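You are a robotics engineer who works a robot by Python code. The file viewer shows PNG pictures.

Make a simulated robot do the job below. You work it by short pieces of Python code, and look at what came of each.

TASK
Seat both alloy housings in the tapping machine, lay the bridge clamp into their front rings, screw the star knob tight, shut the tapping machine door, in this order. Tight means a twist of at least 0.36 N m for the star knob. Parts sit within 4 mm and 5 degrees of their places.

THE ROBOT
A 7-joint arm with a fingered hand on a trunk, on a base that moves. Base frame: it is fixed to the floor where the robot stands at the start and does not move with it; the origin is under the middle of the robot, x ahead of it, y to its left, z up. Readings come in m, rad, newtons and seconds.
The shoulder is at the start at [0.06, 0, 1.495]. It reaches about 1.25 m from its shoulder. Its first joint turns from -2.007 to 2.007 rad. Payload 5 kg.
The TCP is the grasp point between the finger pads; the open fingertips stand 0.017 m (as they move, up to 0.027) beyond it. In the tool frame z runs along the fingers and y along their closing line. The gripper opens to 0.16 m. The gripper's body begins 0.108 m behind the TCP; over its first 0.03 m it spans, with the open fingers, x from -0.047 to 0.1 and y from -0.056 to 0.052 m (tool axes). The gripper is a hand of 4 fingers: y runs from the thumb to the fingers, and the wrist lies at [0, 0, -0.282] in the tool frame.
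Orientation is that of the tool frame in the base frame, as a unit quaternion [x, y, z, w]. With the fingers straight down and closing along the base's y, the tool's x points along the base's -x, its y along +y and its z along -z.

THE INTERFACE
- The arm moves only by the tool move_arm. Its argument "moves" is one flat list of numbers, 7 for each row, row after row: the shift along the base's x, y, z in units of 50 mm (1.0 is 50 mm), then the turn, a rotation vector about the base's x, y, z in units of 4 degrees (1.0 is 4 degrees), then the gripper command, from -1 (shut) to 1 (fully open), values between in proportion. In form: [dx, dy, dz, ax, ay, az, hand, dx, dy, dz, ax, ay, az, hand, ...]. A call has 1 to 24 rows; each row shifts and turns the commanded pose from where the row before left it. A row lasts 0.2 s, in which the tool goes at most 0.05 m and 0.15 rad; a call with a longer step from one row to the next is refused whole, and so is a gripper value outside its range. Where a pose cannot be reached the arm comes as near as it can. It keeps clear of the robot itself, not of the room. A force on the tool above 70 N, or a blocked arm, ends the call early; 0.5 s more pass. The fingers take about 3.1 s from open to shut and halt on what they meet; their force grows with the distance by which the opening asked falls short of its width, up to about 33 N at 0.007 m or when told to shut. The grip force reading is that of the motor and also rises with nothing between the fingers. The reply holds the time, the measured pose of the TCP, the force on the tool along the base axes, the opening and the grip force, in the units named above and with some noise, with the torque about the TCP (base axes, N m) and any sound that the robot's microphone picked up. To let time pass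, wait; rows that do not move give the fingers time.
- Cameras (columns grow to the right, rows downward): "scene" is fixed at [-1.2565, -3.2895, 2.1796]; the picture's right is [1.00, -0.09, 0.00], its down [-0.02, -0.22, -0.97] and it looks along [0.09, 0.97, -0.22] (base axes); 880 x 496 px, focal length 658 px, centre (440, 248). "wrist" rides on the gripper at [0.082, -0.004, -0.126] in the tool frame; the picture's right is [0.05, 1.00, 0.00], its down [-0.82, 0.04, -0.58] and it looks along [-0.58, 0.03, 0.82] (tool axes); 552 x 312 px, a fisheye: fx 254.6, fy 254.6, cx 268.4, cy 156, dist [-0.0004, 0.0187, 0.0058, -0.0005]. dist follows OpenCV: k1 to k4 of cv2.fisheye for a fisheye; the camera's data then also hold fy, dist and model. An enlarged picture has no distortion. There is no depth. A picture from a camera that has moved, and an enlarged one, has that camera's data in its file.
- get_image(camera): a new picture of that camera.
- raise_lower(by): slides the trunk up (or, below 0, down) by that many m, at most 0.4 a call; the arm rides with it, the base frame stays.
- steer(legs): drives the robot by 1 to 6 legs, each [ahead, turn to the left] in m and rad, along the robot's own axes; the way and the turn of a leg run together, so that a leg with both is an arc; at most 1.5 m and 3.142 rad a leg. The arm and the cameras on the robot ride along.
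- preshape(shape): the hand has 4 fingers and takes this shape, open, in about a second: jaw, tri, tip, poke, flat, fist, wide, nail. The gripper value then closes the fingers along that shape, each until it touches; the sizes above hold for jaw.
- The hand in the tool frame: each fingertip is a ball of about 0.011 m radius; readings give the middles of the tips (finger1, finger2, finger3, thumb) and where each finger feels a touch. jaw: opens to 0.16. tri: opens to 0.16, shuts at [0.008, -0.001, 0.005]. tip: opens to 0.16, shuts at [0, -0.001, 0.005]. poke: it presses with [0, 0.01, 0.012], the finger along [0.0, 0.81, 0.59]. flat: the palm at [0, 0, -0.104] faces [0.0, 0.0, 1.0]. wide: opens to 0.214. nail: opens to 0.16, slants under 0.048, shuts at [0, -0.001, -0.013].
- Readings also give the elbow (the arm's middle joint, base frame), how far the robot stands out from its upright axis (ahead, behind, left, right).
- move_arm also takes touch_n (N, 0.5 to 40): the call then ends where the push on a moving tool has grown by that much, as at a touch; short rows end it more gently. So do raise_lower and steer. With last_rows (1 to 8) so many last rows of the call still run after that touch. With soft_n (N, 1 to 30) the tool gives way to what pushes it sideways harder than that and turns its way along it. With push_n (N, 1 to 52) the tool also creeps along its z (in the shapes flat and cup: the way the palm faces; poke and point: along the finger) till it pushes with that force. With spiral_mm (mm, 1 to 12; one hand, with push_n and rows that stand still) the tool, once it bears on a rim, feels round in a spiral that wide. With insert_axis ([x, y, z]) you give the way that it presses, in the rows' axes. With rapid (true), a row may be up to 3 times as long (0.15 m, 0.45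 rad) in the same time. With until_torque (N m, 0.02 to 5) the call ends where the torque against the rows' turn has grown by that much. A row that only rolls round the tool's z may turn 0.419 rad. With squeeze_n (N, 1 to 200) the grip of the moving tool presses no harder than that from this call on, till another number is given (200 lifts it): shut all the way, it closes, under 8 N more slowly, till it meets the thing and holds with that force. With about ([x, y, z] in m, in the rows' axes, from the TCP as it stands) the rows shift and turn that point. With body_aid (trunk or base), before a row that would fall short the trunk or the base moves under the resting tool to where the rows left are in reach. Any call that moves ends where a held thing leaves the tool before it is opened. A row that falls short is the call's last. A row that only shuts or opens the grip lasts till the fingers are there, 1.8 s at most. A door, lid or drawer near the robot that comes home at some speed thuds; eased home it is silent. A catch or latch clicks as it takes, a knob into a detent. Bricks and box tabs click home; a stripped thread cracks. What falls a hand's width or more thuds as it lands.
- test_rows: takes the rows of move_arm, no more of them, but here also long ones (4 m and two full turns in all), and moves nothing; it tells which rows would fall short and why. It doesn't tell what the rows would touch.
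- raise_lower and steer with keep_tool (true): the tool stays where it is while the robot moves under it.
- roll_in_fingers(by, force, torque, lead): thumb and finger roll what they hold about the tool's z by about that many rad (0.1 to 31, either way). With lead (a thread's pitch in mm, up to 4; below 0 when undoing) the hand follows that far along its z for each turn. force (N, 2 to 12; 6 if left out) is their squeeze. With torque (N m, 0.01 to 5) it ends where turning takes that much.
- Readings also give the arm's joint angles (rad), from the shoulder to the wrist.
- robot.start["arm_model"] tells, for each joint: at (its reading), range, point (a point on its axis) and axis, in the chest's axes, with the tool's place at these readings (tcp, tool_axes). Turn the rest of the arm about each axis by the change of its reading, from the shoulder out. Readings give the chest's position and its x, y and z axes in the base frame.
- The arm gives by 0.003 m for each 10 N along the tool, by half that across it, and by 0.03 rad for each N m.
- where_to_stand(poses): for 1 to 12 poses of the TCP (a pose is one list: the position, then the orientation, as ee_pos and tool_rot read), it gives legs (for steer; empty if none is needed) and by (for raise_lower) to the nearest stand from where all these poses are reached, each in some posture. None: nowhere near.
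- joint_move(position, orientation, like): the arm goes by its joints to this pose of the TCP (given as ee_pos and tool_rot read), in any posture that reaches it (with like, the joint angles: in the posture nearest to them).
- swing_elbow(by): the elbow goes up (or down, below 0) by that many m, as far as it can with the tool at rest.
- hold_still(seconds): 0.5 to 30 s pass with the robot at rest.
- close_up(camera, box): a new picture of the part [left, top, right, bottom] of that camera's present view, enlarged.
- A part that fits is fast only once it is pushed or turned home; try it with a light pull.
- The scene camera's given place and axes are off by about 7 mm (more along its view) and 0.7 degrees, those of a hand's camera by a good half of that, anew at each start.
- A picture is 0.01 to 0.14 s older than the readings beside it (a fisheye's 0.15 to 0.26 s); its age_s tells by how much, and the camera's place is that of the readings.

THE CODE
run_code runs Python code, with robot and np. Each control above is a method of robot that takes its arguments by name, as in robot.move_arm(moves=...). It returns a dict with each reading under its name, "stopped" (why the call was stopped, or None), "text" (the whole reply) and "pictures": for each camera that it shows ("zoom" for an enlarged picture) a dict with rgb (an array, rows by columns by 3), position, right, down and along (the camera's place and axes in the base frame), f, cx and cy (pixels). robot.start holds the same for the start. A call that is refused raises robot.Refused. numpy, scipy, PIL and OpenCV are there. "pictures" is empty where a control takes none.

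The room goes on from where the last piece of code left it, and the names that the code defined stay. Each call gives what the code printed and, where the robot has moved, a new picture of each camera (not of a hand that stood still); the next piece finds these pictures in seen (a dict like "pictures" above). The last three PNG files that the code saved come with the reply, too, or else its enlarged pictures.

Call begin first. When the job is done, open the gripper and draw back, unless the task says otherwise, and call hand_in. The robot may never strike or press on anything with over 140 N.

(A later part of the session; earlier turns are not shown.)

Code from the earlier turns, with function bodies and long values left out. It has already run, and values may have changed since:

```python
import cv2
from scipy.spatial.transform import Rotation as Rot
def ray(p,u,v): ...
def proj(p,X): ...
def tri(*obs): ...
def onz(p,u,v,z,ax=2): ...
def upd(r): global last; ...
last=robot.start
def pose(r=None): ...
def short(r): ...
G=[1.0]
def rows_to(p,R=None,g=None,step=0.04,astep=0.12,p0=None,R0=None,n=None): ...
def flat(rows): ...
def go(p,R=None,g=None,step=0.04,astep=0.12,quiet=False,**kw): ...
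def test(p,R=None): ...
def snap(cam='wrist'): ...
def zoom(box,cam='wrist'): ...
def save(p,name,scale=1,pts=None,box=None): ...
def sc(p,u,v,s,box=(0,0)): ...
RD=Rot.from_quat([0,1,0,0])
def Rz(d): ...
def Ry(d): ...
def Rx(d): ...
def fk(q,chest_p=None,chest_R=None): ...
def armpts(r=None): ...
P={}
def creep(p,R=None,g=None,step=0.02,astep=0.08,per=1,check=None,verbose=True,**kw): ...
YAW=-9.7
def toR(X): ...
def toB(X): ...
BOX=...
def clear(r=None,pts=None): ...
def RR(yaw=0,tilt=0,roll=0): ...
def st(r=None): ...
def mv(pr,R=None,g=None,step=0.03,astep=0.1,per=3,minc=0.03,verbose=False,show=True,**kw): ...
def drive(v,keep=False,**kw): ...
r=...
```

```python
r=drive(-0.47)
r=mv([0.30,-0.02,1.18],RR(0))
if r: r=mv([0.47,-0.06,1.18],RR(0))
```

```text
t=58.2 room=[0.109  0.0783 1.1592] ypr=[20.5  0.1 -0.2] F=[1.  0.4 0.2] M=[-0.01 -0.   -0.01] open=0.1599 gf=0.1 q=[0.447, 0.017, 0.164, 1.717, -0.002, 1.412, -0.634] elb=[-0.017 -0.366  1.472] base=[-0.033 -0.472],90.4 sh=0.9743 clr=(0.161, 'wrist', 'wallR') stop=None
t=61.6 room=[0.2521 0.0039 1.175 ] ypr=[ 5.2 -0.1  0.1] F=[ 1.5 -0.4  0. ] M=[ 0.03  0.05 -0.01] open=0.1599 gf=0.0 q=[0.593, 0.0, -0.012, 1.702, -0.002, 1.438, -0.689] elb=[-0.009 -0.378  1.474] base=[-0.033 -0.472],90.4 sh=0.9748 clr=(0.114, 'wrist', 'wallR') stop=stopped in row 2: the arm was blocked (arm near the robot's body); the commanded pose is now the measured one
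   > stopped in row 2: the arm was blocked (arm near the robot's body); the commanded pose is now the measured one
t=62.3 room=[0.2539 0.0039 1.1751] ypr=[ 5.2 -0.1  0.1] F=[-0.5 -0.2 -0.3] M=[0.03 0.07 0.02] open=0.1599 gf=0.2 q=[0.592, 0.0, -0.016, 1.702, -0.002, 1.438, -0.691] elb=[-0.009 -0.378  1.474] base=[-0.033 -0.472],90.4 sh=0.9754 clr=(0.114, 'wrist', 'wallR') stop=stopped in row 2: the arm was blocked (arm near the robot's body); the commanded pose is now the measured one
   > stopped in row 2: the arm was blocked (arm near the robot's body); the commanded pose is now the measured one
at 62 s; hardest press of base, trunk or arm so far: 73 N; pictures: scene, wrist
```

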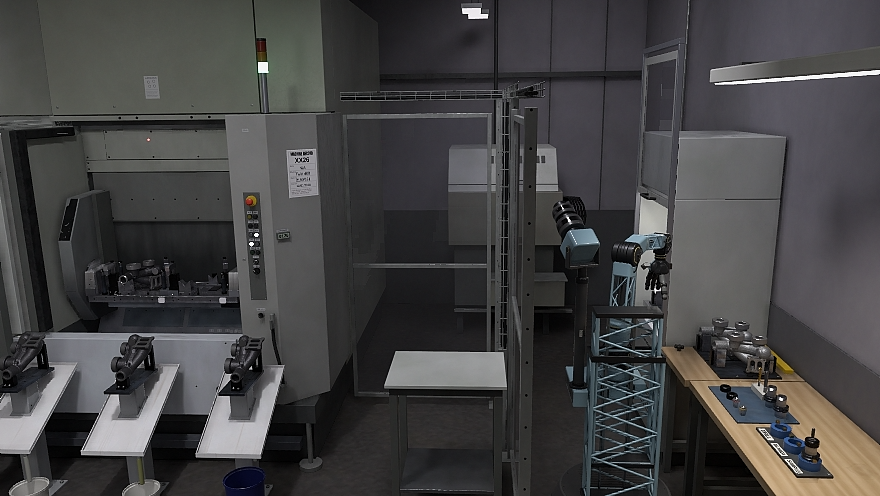

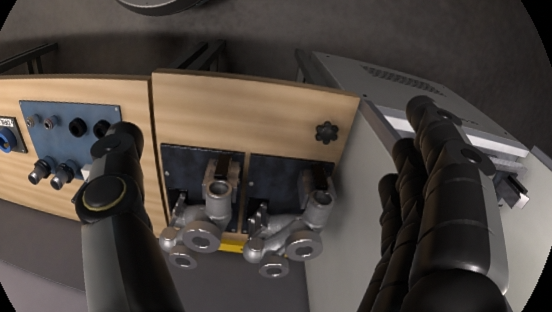

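```python
Zs=zoom([545,190,700,420],'scene')
for tgt in [[0.33,0.03,1.18],[0.47,0.0,1.18],[0.47,-0.2,1.18],[0.6,-0.47,1.15],[0.6,-0.2,1.0],[0.6,0.05,1.0]]:
    t=robot.test_rows(moves=flat(rows_to(toB(tgt),RR(0),step=0.04))); print(tgt,t['text'].split('\n')[0])
print(last['text'])
```

```text
[0.33, 0.03, 1.18] every row is in reach
[0.47, 0.0, 1.18] every row is in reach
[0.47, -0.2, 1.18] every row is in reach
[0.6, -0.47, 1.15] would fall short: row 14, 15 (row 14: the arm would meet the robot's body; short by 0.01 m and 0.0 rad; another posture of the arm reaches the last pose; with body_aid the robot looks for a place from which the rows are in reach)
[0.6, -0.2, 1.0] every row is in reach
[0.6, 0.05, 1.0] every row is in reach
clock: 62.3
ee_pos: [0.2509, -0.0389, 1.1751]
tool_rot: [0.039, 0.999, 0.001, 0.001]
ft_force: [-0.5, -0.1, -0.3]
moment: [0.04, 0.06, 0.02]
opening: 0.1599
gripper_force: 0.2
shape: jaw
fingertips: [[0.0297, 0.0907, 0.0058], [0.0, 0.0901, 0.0056], [-0.0296, 0.0902, 0.0067], [0.0001, -0.0923, 0.0039]]
joint angles: [0.592, 0.0, -0.016, 1.702, -0.002, 1.438, -0.691]
elbow: [-0.0727, -0.3712, 1.4737]
joints allow a turn about the tool's z of: [3.665, -2.269]
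trunk travel left (down, up): [-0.33, 0.66]
robot x, y, heading: [-0.1121, -0.4596, 1.409]
stands out: [0.581, 0.31, 0.363, 0.35]
chest position: [-0.112, -0.4615, 0.9754]
chest axes: [[0.162, 0.9868, 0.0001], [-0.9868, 0.162, 0.0007], [0.0007, -0.0002, 1.0]]
hardest press of base, trunk or arm so far: 73 N
stops so far: 3
stopped in row 2: the arm was blocked (arm near the robot's body); the commanded pose is now the measured one
at 62 s; hardest press of base, trunk or arm so far: 73 N; pictures: scene, wrist, 078_zoom.png
```

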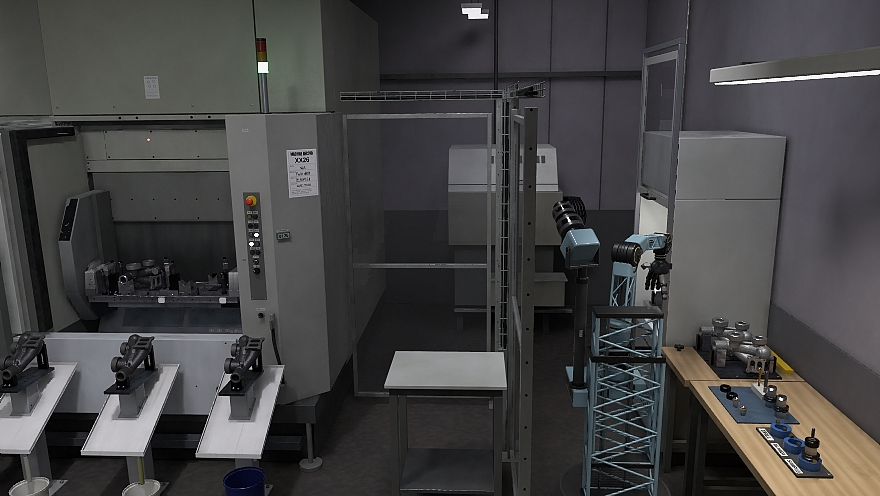

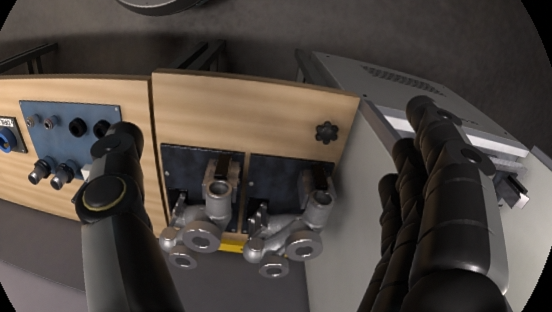

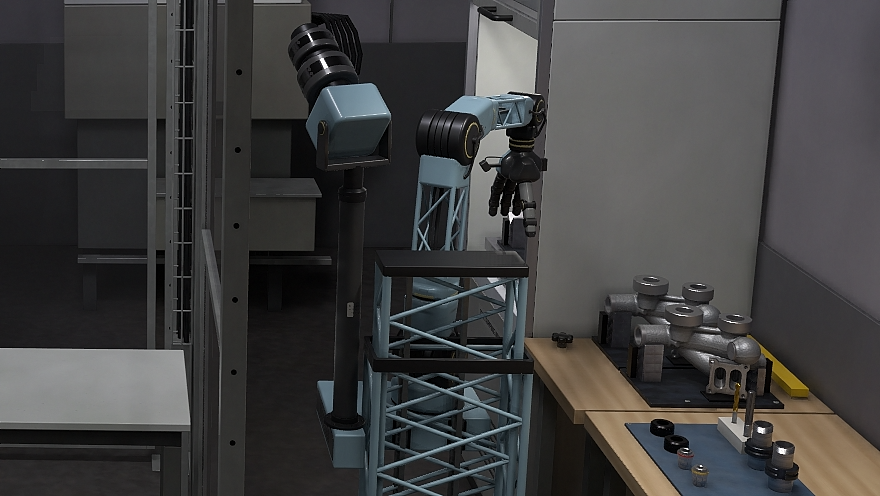

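```python
_mv=mv
def mv(*a,**k):
    r=_mv(*a,**k)
    if r is None or r['stopped']: return None
    return r
r=upd(robot.raise_lower(by=0.25,keep_tool=True)); st(r)
r=mv([0.45,-0.04,1.17],RR(0))
```

```text
t=66.5 room=[0.2538 0.0037 1.1733] ypr=[5.2 0.  0. ] F=[ 0.8  0.  -0.4] M=[-0.01 -0.01 -0.03] open=0.1599 gf=0.0 q=[0.597, 0.154, -0.014, 2.091, 0.003, 0.895, -0.696] elb=[ 0.033 -0.316  1.71 ] base=[-0.033 -0.472],90.4 sh=1.2223 clr=(0.114, 'wrist', 'wallR') stop=None
t=69.6 room=[ 0.4485 -0.0391  1.1709] ypr=[0.1 0.  0.2] F=[-0.1  0.1  0.6] M=[-0.   -0.05 -0.02] open=0.1599 gf=0.0 q=[0.812, 0.344, -0.129, 1.833, 0.056, 0.967, -0.958] elb=[ 0.122 -0.272  1.677] base=[-0.033 -0.472],90.4 sh=1.223 clr=(0.144, 'wrist', 'wallR') stop=None
at 70 s; hardest press of base, trunk or arm so far: 73 N; pictures: scene, wrist
```

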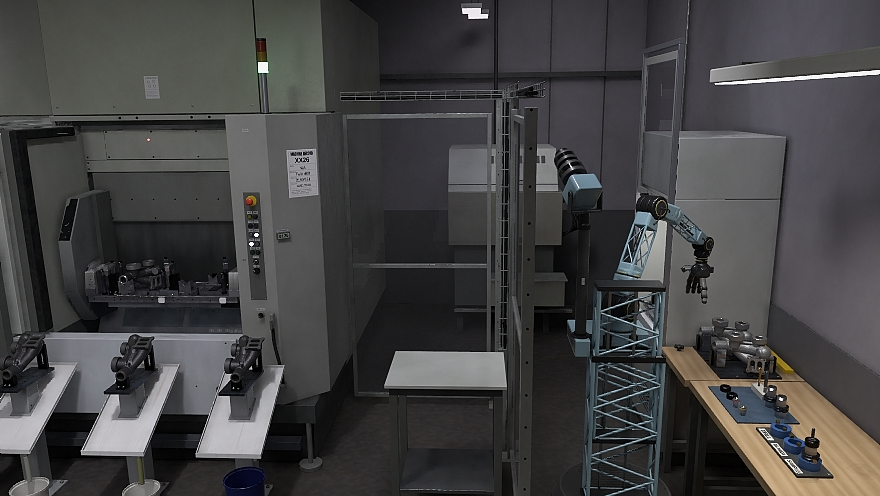

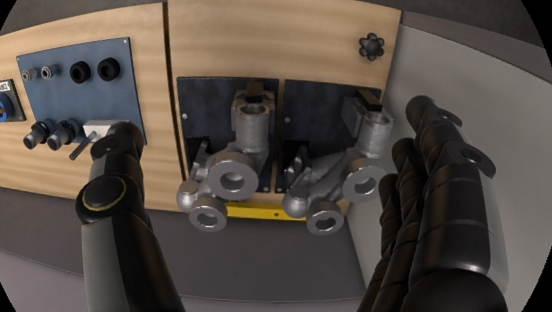

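```python
P['b1']=zoom([165,70,295,240]); P['b1b']=zoom([270,70,400,240]); P['k1']=zoom([345,20,400,75])
save(P['b1'],'a.png',2); save(P['b1b'],'b.png',2); save(P['k1'],'c.png',1.5)
```

```text
at 70 s; hardest press of base, trunk or arm so far: 73 N; pictures: a.png, b.png, c.png
```

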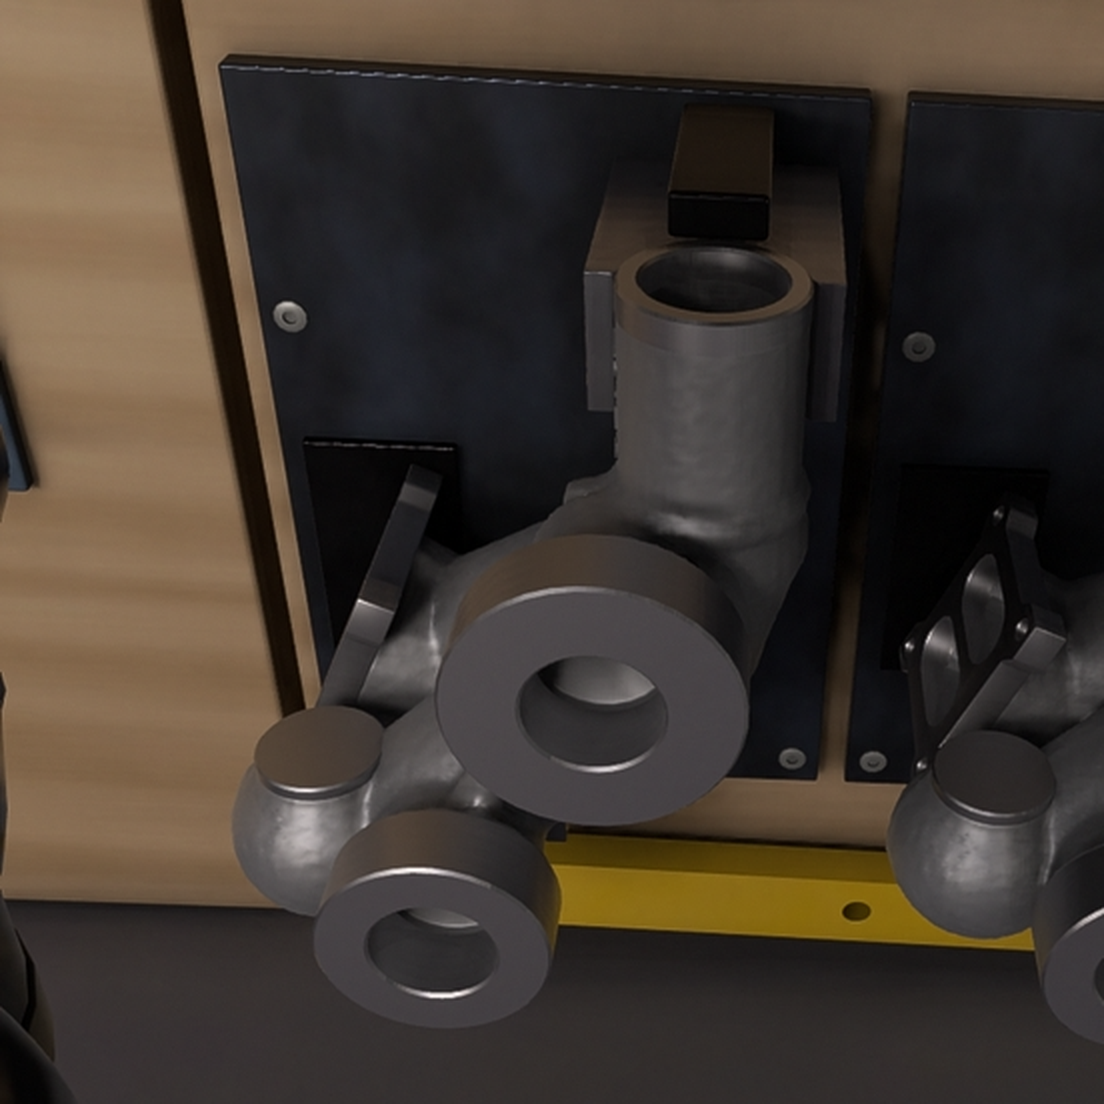

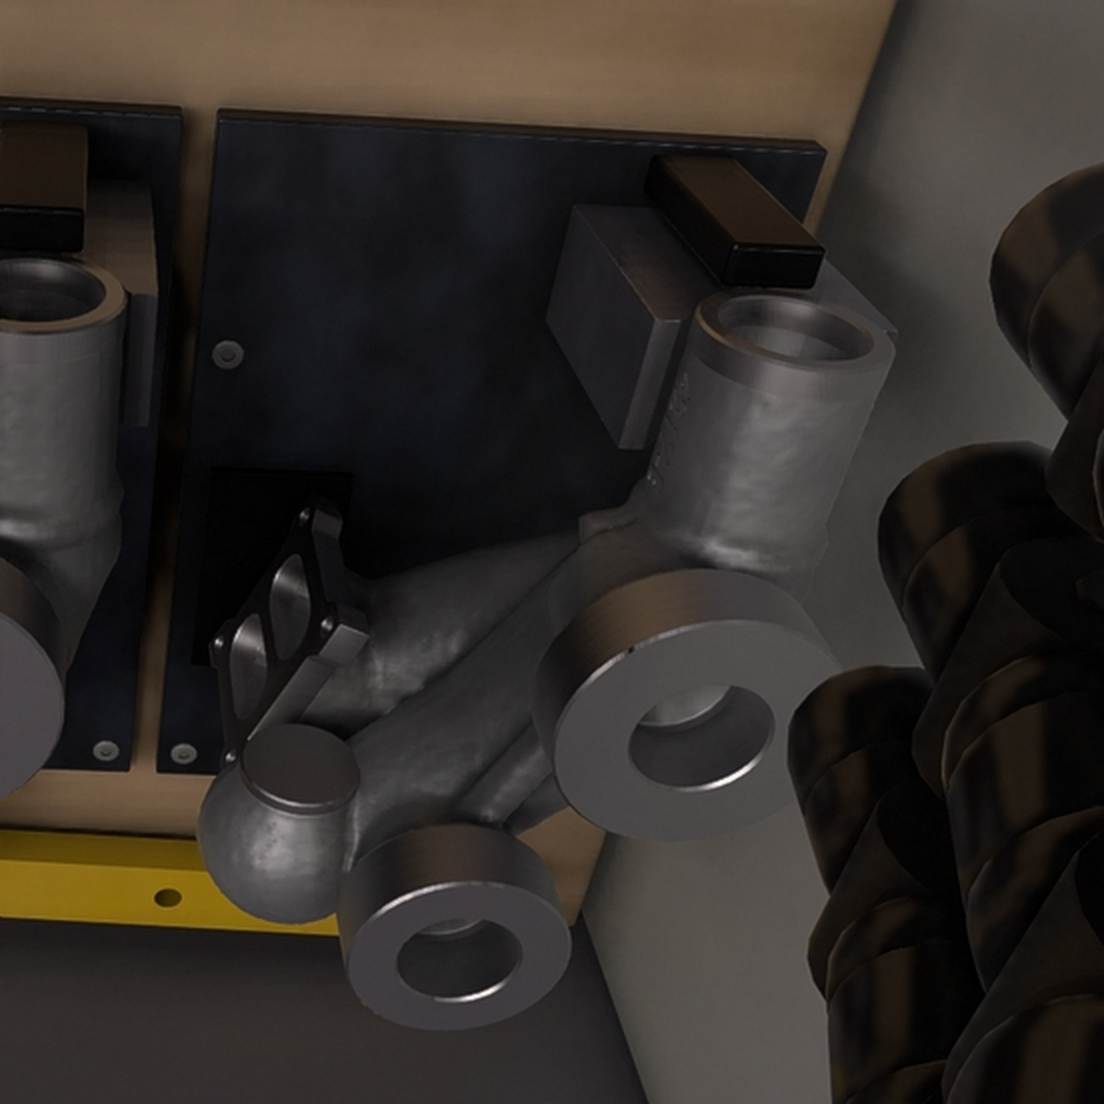

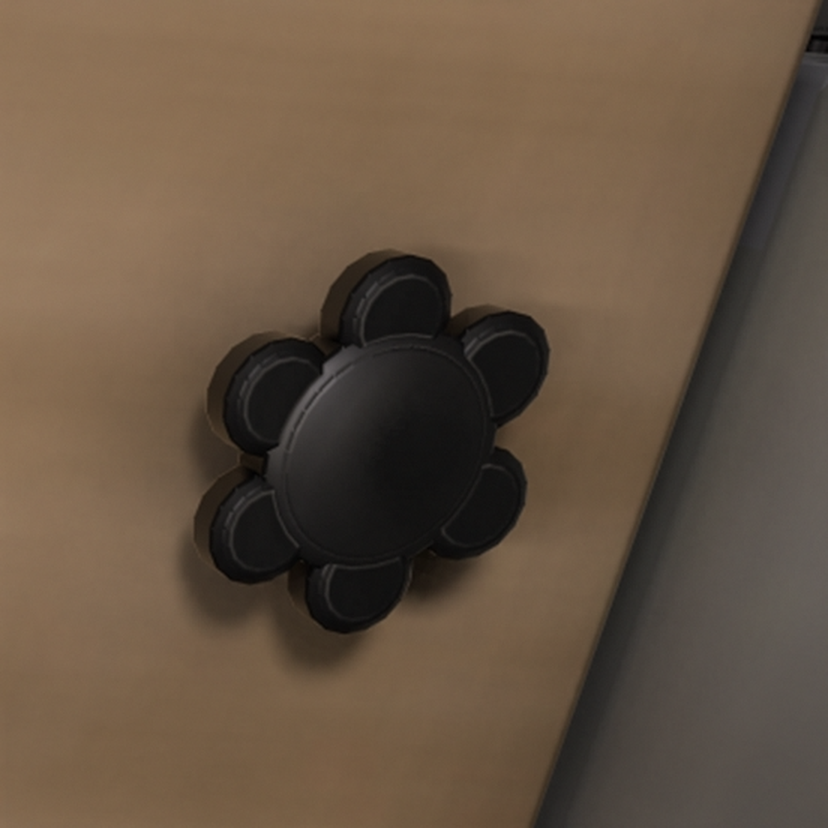

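```python
def zoom_at(Xr,half=0.15,cam='wrist'):
    p=snap(cam); c=proj(p,toB(Xr))[0]; d=np.linalg.norm(toB(Xr)-p['position']); h=p['f']*half/d
    H,Wd=p['rgb'].shape[:2]
    box=[max(0,c[0]-h),max(0,c[1]-h),min(Wd,c[0]+h),min(H,c[1]+h)]
    return zoom([int(round(x)) for x in box],cam)
r=mv([0.60,-0.13,1.19],RR(0))
P['b2']=zoom_at([0.66,-0.13,0.86],0.17); P['b2b']=zoom_at([0.68,0.06,0.86],0.16)
save(P['b2'],'a.png',2); save(P['b2b'],'b.png',2)
```

```text
t=71.9 room=[ 0.6021 -0.1317  1.1902] ypr=[0.1 0.  0.2] F=[0.4 0.2 0.3] M=[ 0.03  0.02 -0.01] open=0.1599 gf=0.1 q=[1.031, 0.478, -0.176, 1.58, 0.093, 1.091, -1.225] elb=[ 0.198 -0.28   1.648] base=[-0.033 -0.472],90.4 sh=1.2231 clr=(0.237, 'wrist', 'wallR') stop=None
at 72 s; hardest press of base, trunk or arm so far: 73 N; pictures: scene, wrist, a.png, b.png
```

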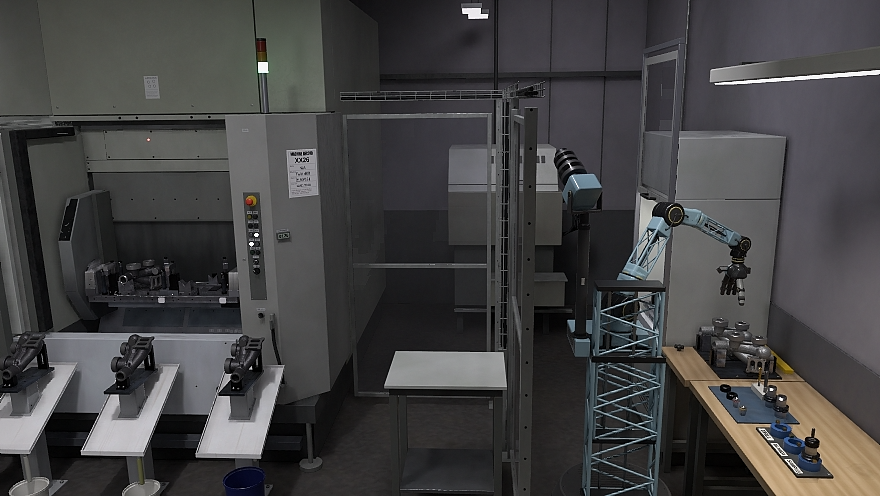

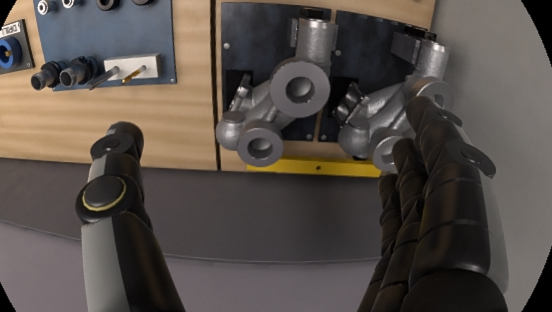

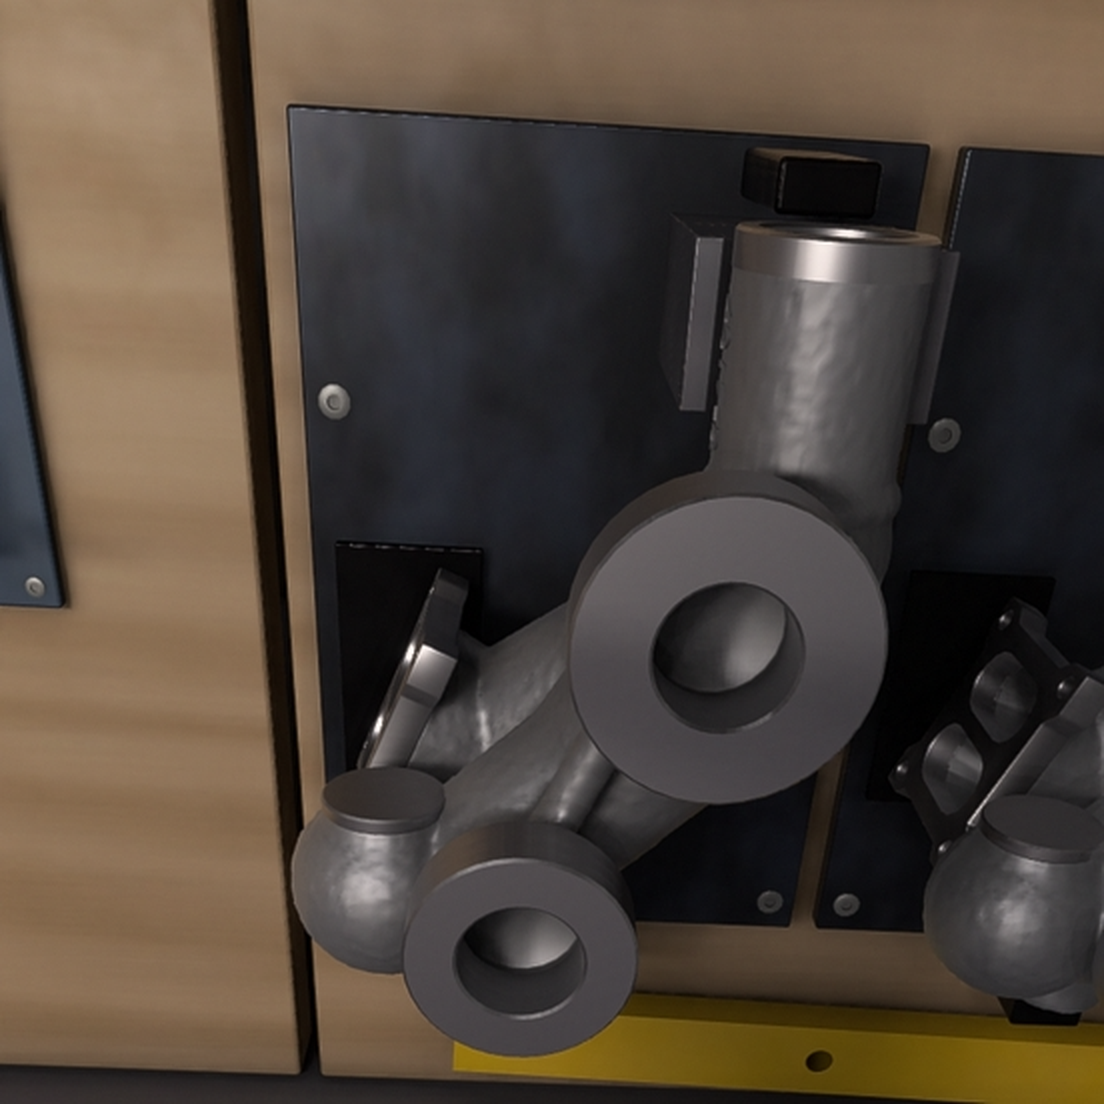

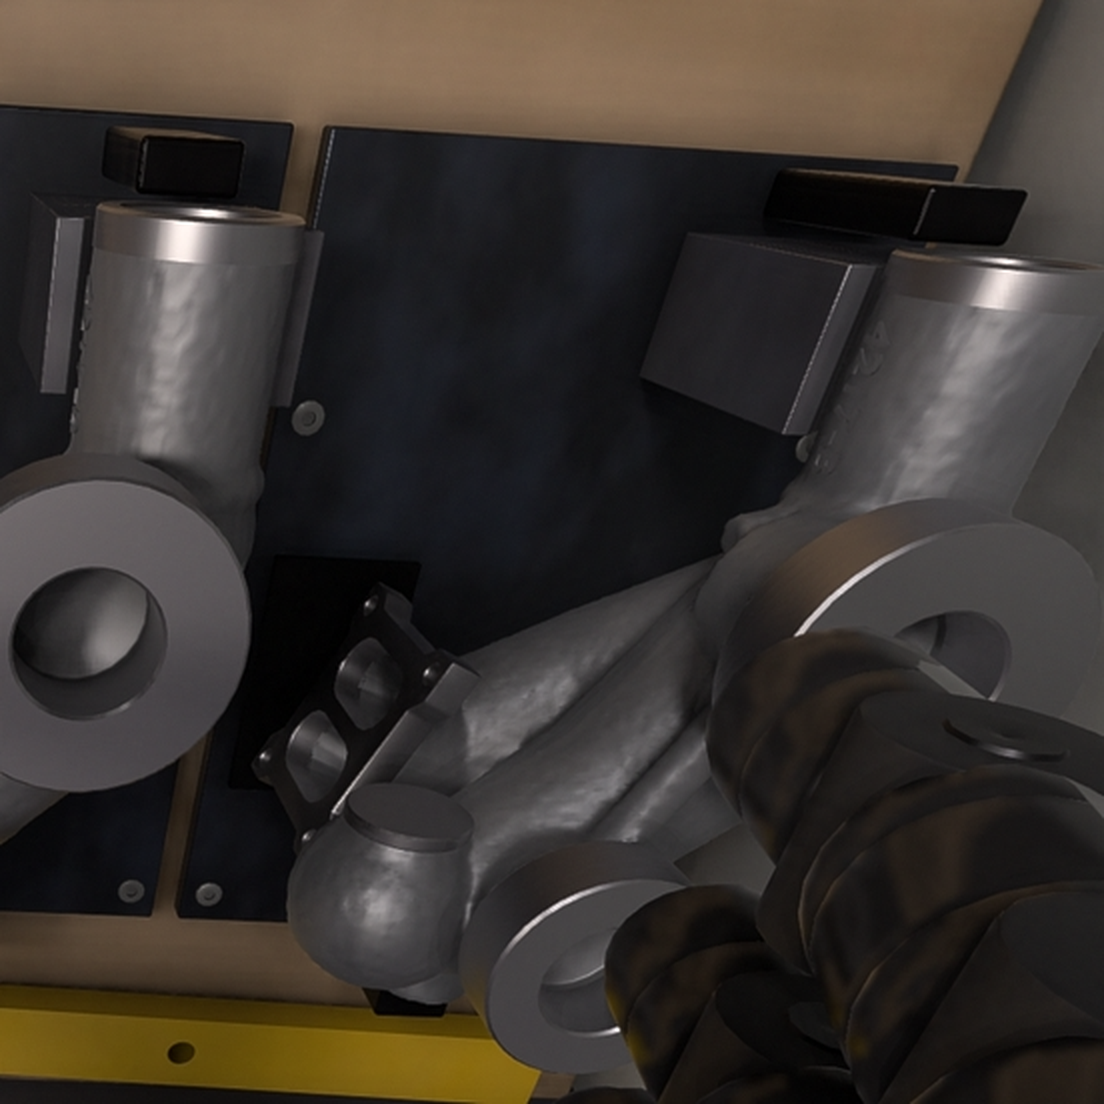

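```python
r=mv([0.74,-0.02,1.17],RR(0))
P['b3']=zoom_at([0.76,-0.13,0.86],0.17); P['b3b']=zoom_at([0.80,0.04,0.84],0.17)
save(P['b3'],'a.png',2); save(P['b3b'],'b.png',2)
r=mv([0.66,-0.25,1.12],RR(75))
P['b4']=zoom_at([0.66,-0.12,0.88],0.19)
save(P['b4'],'c.png',2)
```

```text
t=74.8 room=[ 0.7377 -0.0185  1.1734] ypr=[-0.1 -0.1 -0.2] F=[ 0.6 -0.5 -0.6] M=[0.03 0.01 0.  ] open=0.1599 gf=0.2 q=[1.033, 0.869, -0.154, 0.929, 0.113, 1.349, -1.152] elb=[ 0.321 -0.209  1.513] base=[-0.033 -0.472],90.4 sh=1.2216 clr=(0.122, 'wrist', 'wallR') stop=None
t=80.6 room=[ 0.6607 -0.2494  1.1168] ypr=[75.   0.   0.2] F=[ 0.5  0.5 -0.6] M=[ 0.03 -0.05  0.03] open=0.1599 gf=0.1 q=[1.429, 0.572, 0.119, 1.592, -0.077, 0.983, -2.588] elb=[ 0.269 -0.364  1.62 ] base=[-0.033 -0.472],90.4 sh=1.2215 clr=(0.234, 'wrist', 'wall') stop=None
at 81 s; hardest press of base, trunk or arm so far: 73 N; pictures: scene, wrist, a.png, b.png, c.png
```

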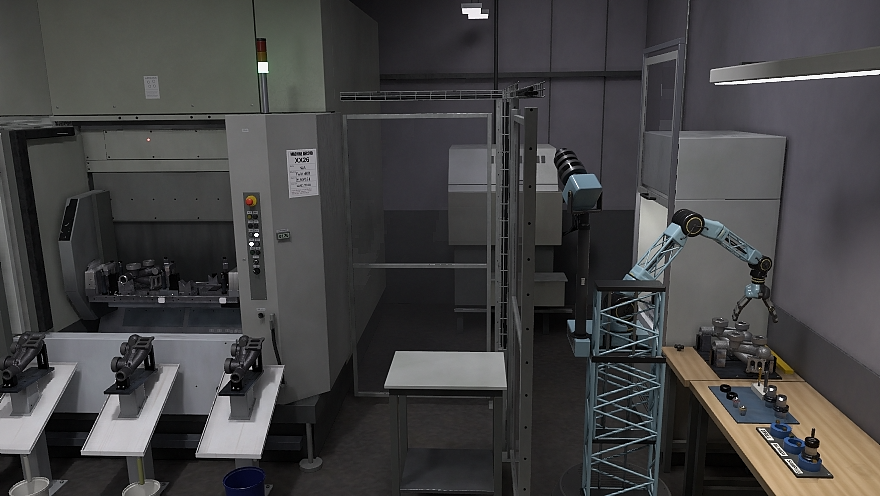

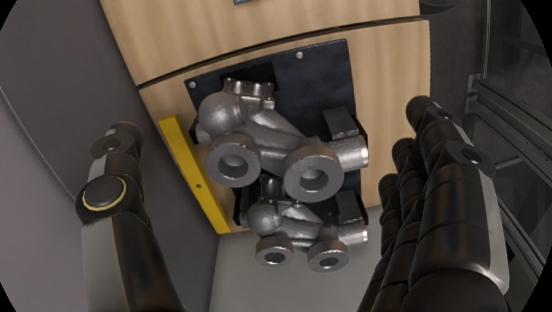

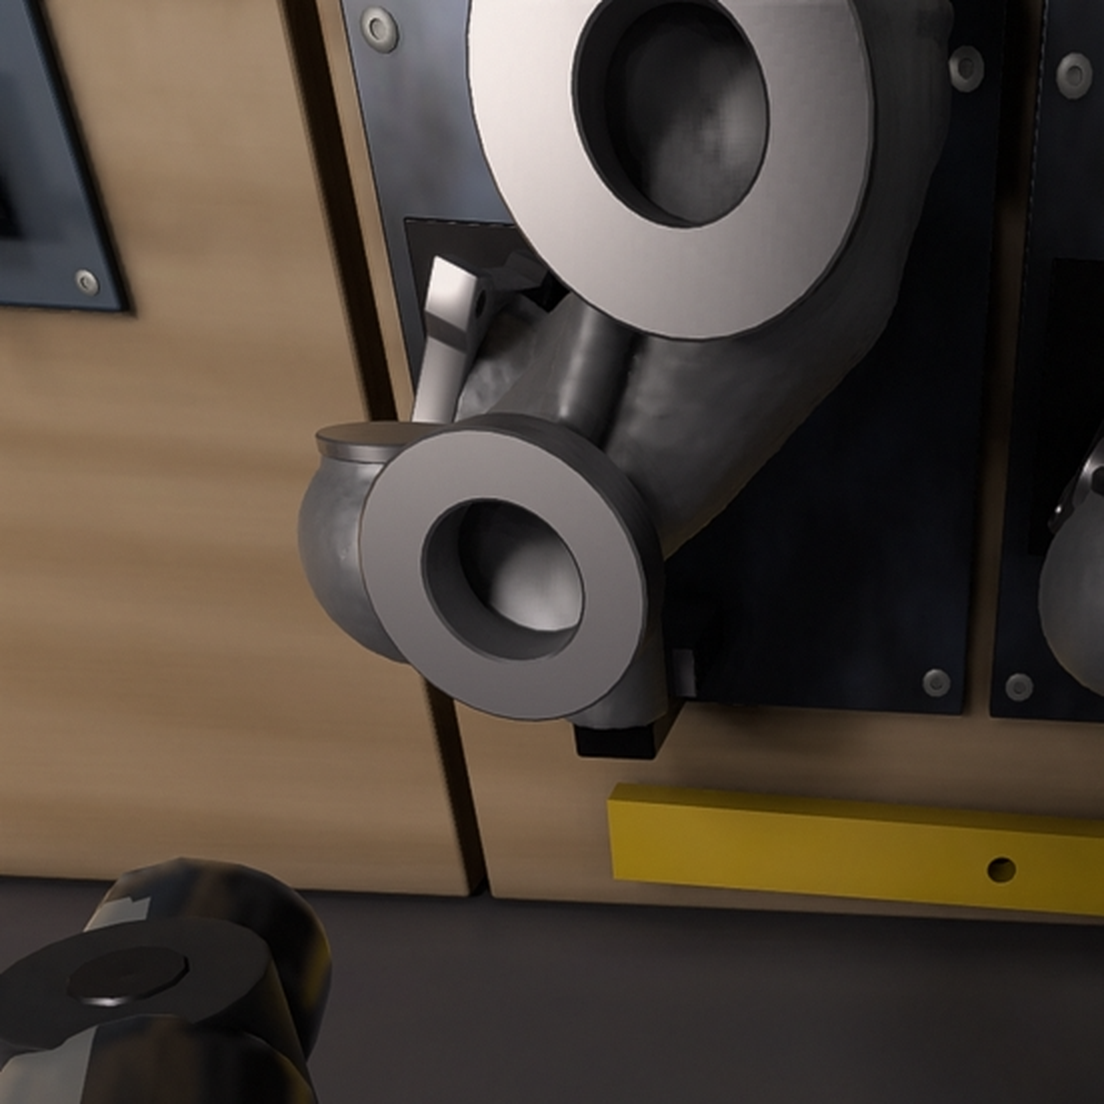

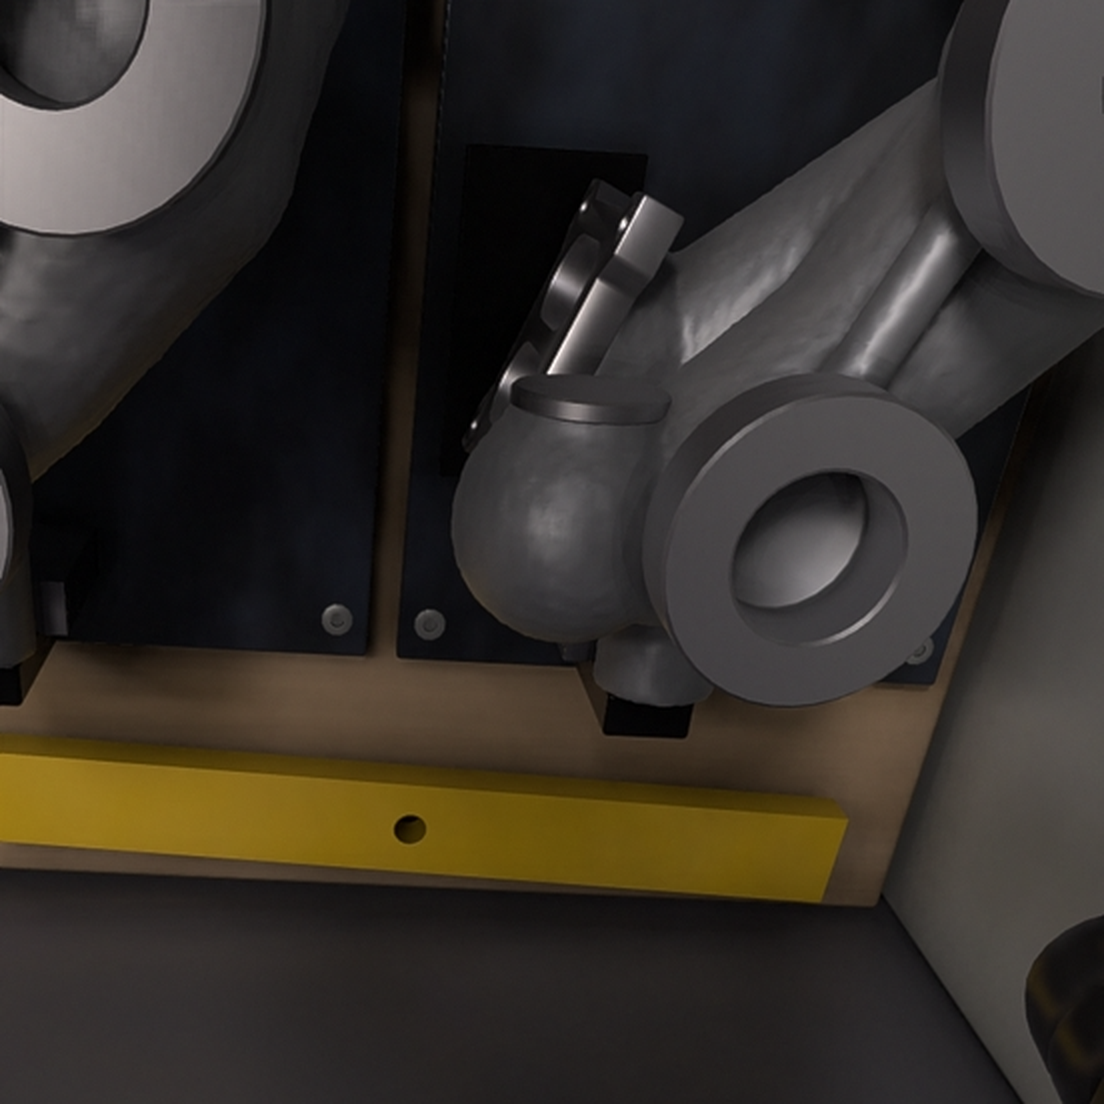

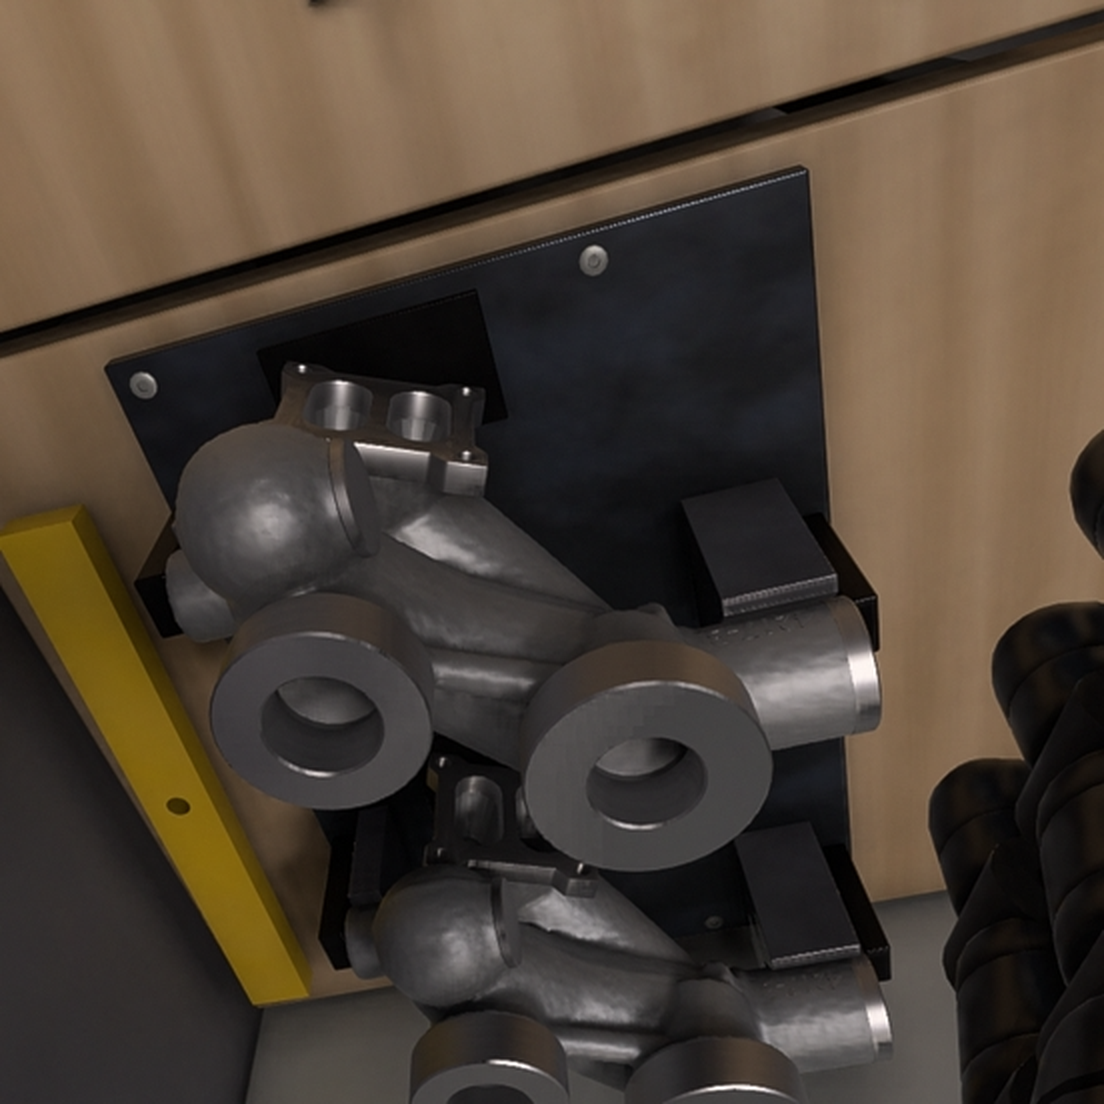

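```python
from scipy.optimize import least_squares
OBS={'b1':{'A1':(290,316),'B1':(919,347),'A3':(792,758),'B2':(873,761),'hole':(857,911)},
'b1b':{'B1':(228,355),'A3':(106,750),'B2':(184,753),'hole':(168,897)},
'b2':{'A1':(334,401),'B1':(944,435),'A3':(770,901),'B2':(846,904),'hole':(819,1060),'mat':(35,586)},
'b2b':{'B1':(308,418),'A3':(131,891),'B2':(209,894),'hole':(181,1052)},
'b3':{'A1':(379,29),'A4':(966,69),'B1':(1074,76),'A3':(936,682),'B2':(1019,686),'hole':(1001,869),'mat':(87,282)},
'b3b':{'A3':(337,620),'B2':(429,624),'hole':(410,829)},
'b4':{'A1':(594,260),'A2':(143,385),'hole':(178,806)}}
def refine(p,u,v,dark=False,rad=13):
    g=p['rgb'].astype(float).mean(2); u0=(u+.5)/2-.5; v0=(v+.5)/2-.5
    x0=int(round(u0)); y0=int(round(v0))
    if x0<rad or y0<rad or x0+rad>=g.shape[1] or y0+rad>=g.shape[0]: return u0,v0
    w=g[y0-rad:y0+rad+1,x0-rad:x0+rad+1]; w=cv2.resize(w,None,fx=4,fy=4,interpolation=cv2.INTER_CUBIC)
    if dark: w=-w
    c=w.shape[0]//2
    hi=np.percentile(w[c-20:c+20,c-20:c+20],70); lo=np.median(np.r_[w[0],w[-1],w[:,0],w[:,-1]])
    m=(w>(hi+lo)/2).astype(np.uint8)
    cs,_=cv2.findContours(m,cv2.RETR_EXTERNAL,cv2.CHAIN_APPROX_NONE)
    cs=[k for k in cs if cv2.pointPolygonTest(cv2.convexHull(k),(c,c),False)>0]
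    if not cs: return u0,v0
    M=cv2.moments(cv2.convexHull(cs[0])); uu=(M['m10']/M['m00']+.5)/4-.5+x0-rad; vv=(M['m01']/M['m00']+.5)/4-.5+y0-rad
    if np.hypot(uu-u0,vv-v0)>1.5: return u0,v0
    return uu,vv
def cam(p,d,e=None):
    Rc=np.c_[p['right'],p['down'],p['along']]; Rc=Rot.from_matrix(Rc).as_matrix()
    pos=p['position']+Rc@d[:3]; Rn=Rc@Rot.from_rotvec(d[3:6]).as_matrix()
    if e is not None: pos=pos+e[:3]; Rn=Rot.from_rotvec(e[3:]).as_matrix()@Rn
    q=dict(p); q.update(position=pos,right=Rn[:,0],down=Rn[:,1],along=Rn[:,2]); return q
def bundle(OBS,sp=0.0006,sa=0.0012):
    ob=[(k,n,*refine(P[k],*uv,dark=(n=='hole'))) if n[0]!='_' else (k,n,(uv[0]+.5)/2-.5,(uv[1]+.5)/2-.5) for k in OBS for n,uv in OBS[k].items()]
    grp=lambda k:k.rstrip('bcd') if k[-1] in 'bcd' else k
    names=[n for n in sorted({o[1] for o in ob}) if len({grp(o[0]) for o in ob if o[1]==n})>1]
    ob=[o for o in ob if o[1] in names]; views=sorted({o[0] for o in ob})
    X0=np.array([tri(*[(P[k],u,v) for k,m,u,v in ob if m==n])[0] for n in names])
    def res(x):
        d=x[:6]; E=x[6:6+6*len(views)].reshape(-1,6); X=x[6+6*len(views):].reshape(-1,3)
        C={k:cam(P[k],d,E[i]) for i,k in enumerate(views)}
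        out=[(proj(C[k],X[names.index(n)])[0]-[u,v])/0.4 for k,n,u,v in ob]
        return np.r_[np.concatenate(out),d[:3]/0.003,d[3:]/0.006,(E[:,:3]/sp).ravel(),(E[:,3:]/sa).ravel()]
    s=least_squares(res,np.r_[np.zeros(6+6*len(views)),X0.ravel()],x_scale=0.001)
    x=s.x; cov=np.linalg.inv(s.jac.T@s.jac); sd=np.sqrt(np.diag(cov))
    d=x[:6]; E=x[6:6+6*len(views)].reshape(-1,6); X=x[6+6*len(views):].reshape(-1,3); SD=sd[6+6*len(views):].reshape(-1,3)
    print('mount',d,'sd',sd[:6],'rms px',np.sqrt(np.mean(s.fun[:2*len(ob)]**2))*0.4,'cost',s.cost)
    for n,a,b in zip(names,X,SD): print(n,toR(a),b)
    return d,{k:cam(P[k],d,E[i]) for i,k in enumerate(views)},{n:toR(a) for n,a in zip(names,X)},dict(zip(views,E))
D,C,L,E=bundle(OBS)
for k in E: print(k,E[k],P[k]['position'],P[k]['along'])
```

```text
mount [-0.0091 -0.0084 -0.0057 -0.0179  0.0018 -0.0075] sd [0.0016 0.0021 0.0026 0.0029 0.0029 0.0029] rms px 0.762538319859558 cost 185.36025064558916
A1 [ 0.6185 -0.2241  0.8017] [0.001  0.0009 0.0035]
A3 [ 0.8152 -0.0312  0.8167] [0.001  0.0009 0.0037]
B1 [0.6156 0.0039 0.8066] [0.001  0.001  0.0034]
B2 [0.8149 0.004  0.8167] [0.001  0.0009 0.0037]
hole [0.8891 0.0021 0.8383] [0.0011 0.001  0.0038]
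mat [ 0.6941 -0.3451  0.8029] [0.0011 0.0013 0.0039]
b1 [-0.0004  0.0002 -0.001   0.0017  0.0004 -0.0001] [ 0.3546 -0.103   1.2969] [ 0.5728 -0.0674 -0.8169]
b1b [-0.0005  0.0002 -0.0002  0.0002  0.0009  0.0015] [ 0.3546 -0.103   1.2969] [ 0.5728 -0.0674 -0.8169]
b2 [ 0.      0.0003  0.0006  0.0009 -0.0003  0.0025] [ 0.4894 -0.2217  1.3159] [ 0.5741 -0.0657 -0.8162]
b2b [ 0.0003  0.0007 -0.0001  0.0011 -0.0006  0.002 ] [ 0.4894 -0.2217  1.3159] [ 0.5741 -0.0657 -0.8162]
b3 [ 0.0004 -0.0007 -0.0015 -0.0018  0.0009  0.0033] [ 0.6429 -0.1327  1.2984] [ 0.5751 -0.0724 -0.8149]
b3b [-0.0004 -0.0006 -0.0006 -0.0011  0.0013 -0.0004] [ 0.6429 -0.1327  1.2984] [ 0.5751 -0.0724 -0.8149]
b4 [ 0.0004 -0.0001  0.0028  0.0029 -0.002  -0.0084] [ 0.5777 -0.4324  1.2435] [ 0.2128  0.5353 -0.8174]
at 81 s; hardest press of base, trunk or arm so far: 73 N; pictures: none, as the robot has not moved
```

```python
r=upd(robot.hold_still(seconds=1.0)); st(r)
for k in ['t1','t2']:
    P[k]=zoom_at([0.66,-0.12,0.88],0.19)
    r=upd(robot.hold_still(seconds=0.5))
for k in ['b4','t1','t2']:
    p=P[k]; print(p['position'],p['right'],p['along'],p['f'],p['cx'],p['cy'],p['age_s'])
    for uv in [(594,260),(143,385)]:
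        print('  ',refine(p,*uv), toR(onz(p,*refine(p,*uv),0.79)))
save(P['t1'],'a.png',2)
```

```text
t=81.6 room=[ 0.66   -0.2514  1.1183] ypr=[74.8  0.2 -0. ] F=[-0.3  0.5 -0.2] M=[-0.02 -0.    0.  ] open=0.1599 gf=0.0 q=[1.429, 0.572, 0.117, 1.59, -0.079, 0.984, -2.587] elb=[ 0.269 -0.364  1.62 ] base=[-0.033 -0.472],90.4 sh=1.2216 clr=(0.234, 'wrist', 'wall') stop=None
   > mean force: [0.06, 0.01, 0.31]
[ 0.5777 -0.4324  1.2435] [-0.9294  0.3689 -0.0004] [ 0.2128  0.5353 -0.8174] 503.8 231.2 341.5 0.216
   (296.45026666666666, 129.51073333333332) [ 0.6088 -0.2203  0.79  ]
   (71.38444010416667, 192.08434819240196) [ 0.8166 -0.2093  0.79  ]
[ 0.578  -0.4349  1.2428] [-0.9281  0.3723  0.0022] [ 0.2127  0.5354 -0.8174] 507.1 229.6 339.1 0.218
   (296.75, 129.75) [ 0.608 -0.219  0.79 ]
   (71.25, 192.25) [ 0.8152 -0.2088  0.79  ]
[ 0.578  -0.4349  1.2428] [-0.9281  0.3723  0.0022] [ 0.2128  0.5354 -0.8174] 507.1 229.6 339.1 0.229
   (296.75, 129.75) [ 0.608 -0.219  0.79 ]
   (71.25, 192.25) [ 0.8152 -0.2088  0.79  ]
at 83 s; hardest press of base, trunk or arm so far: 73 N; pictures: scene, wrist, a.png
```

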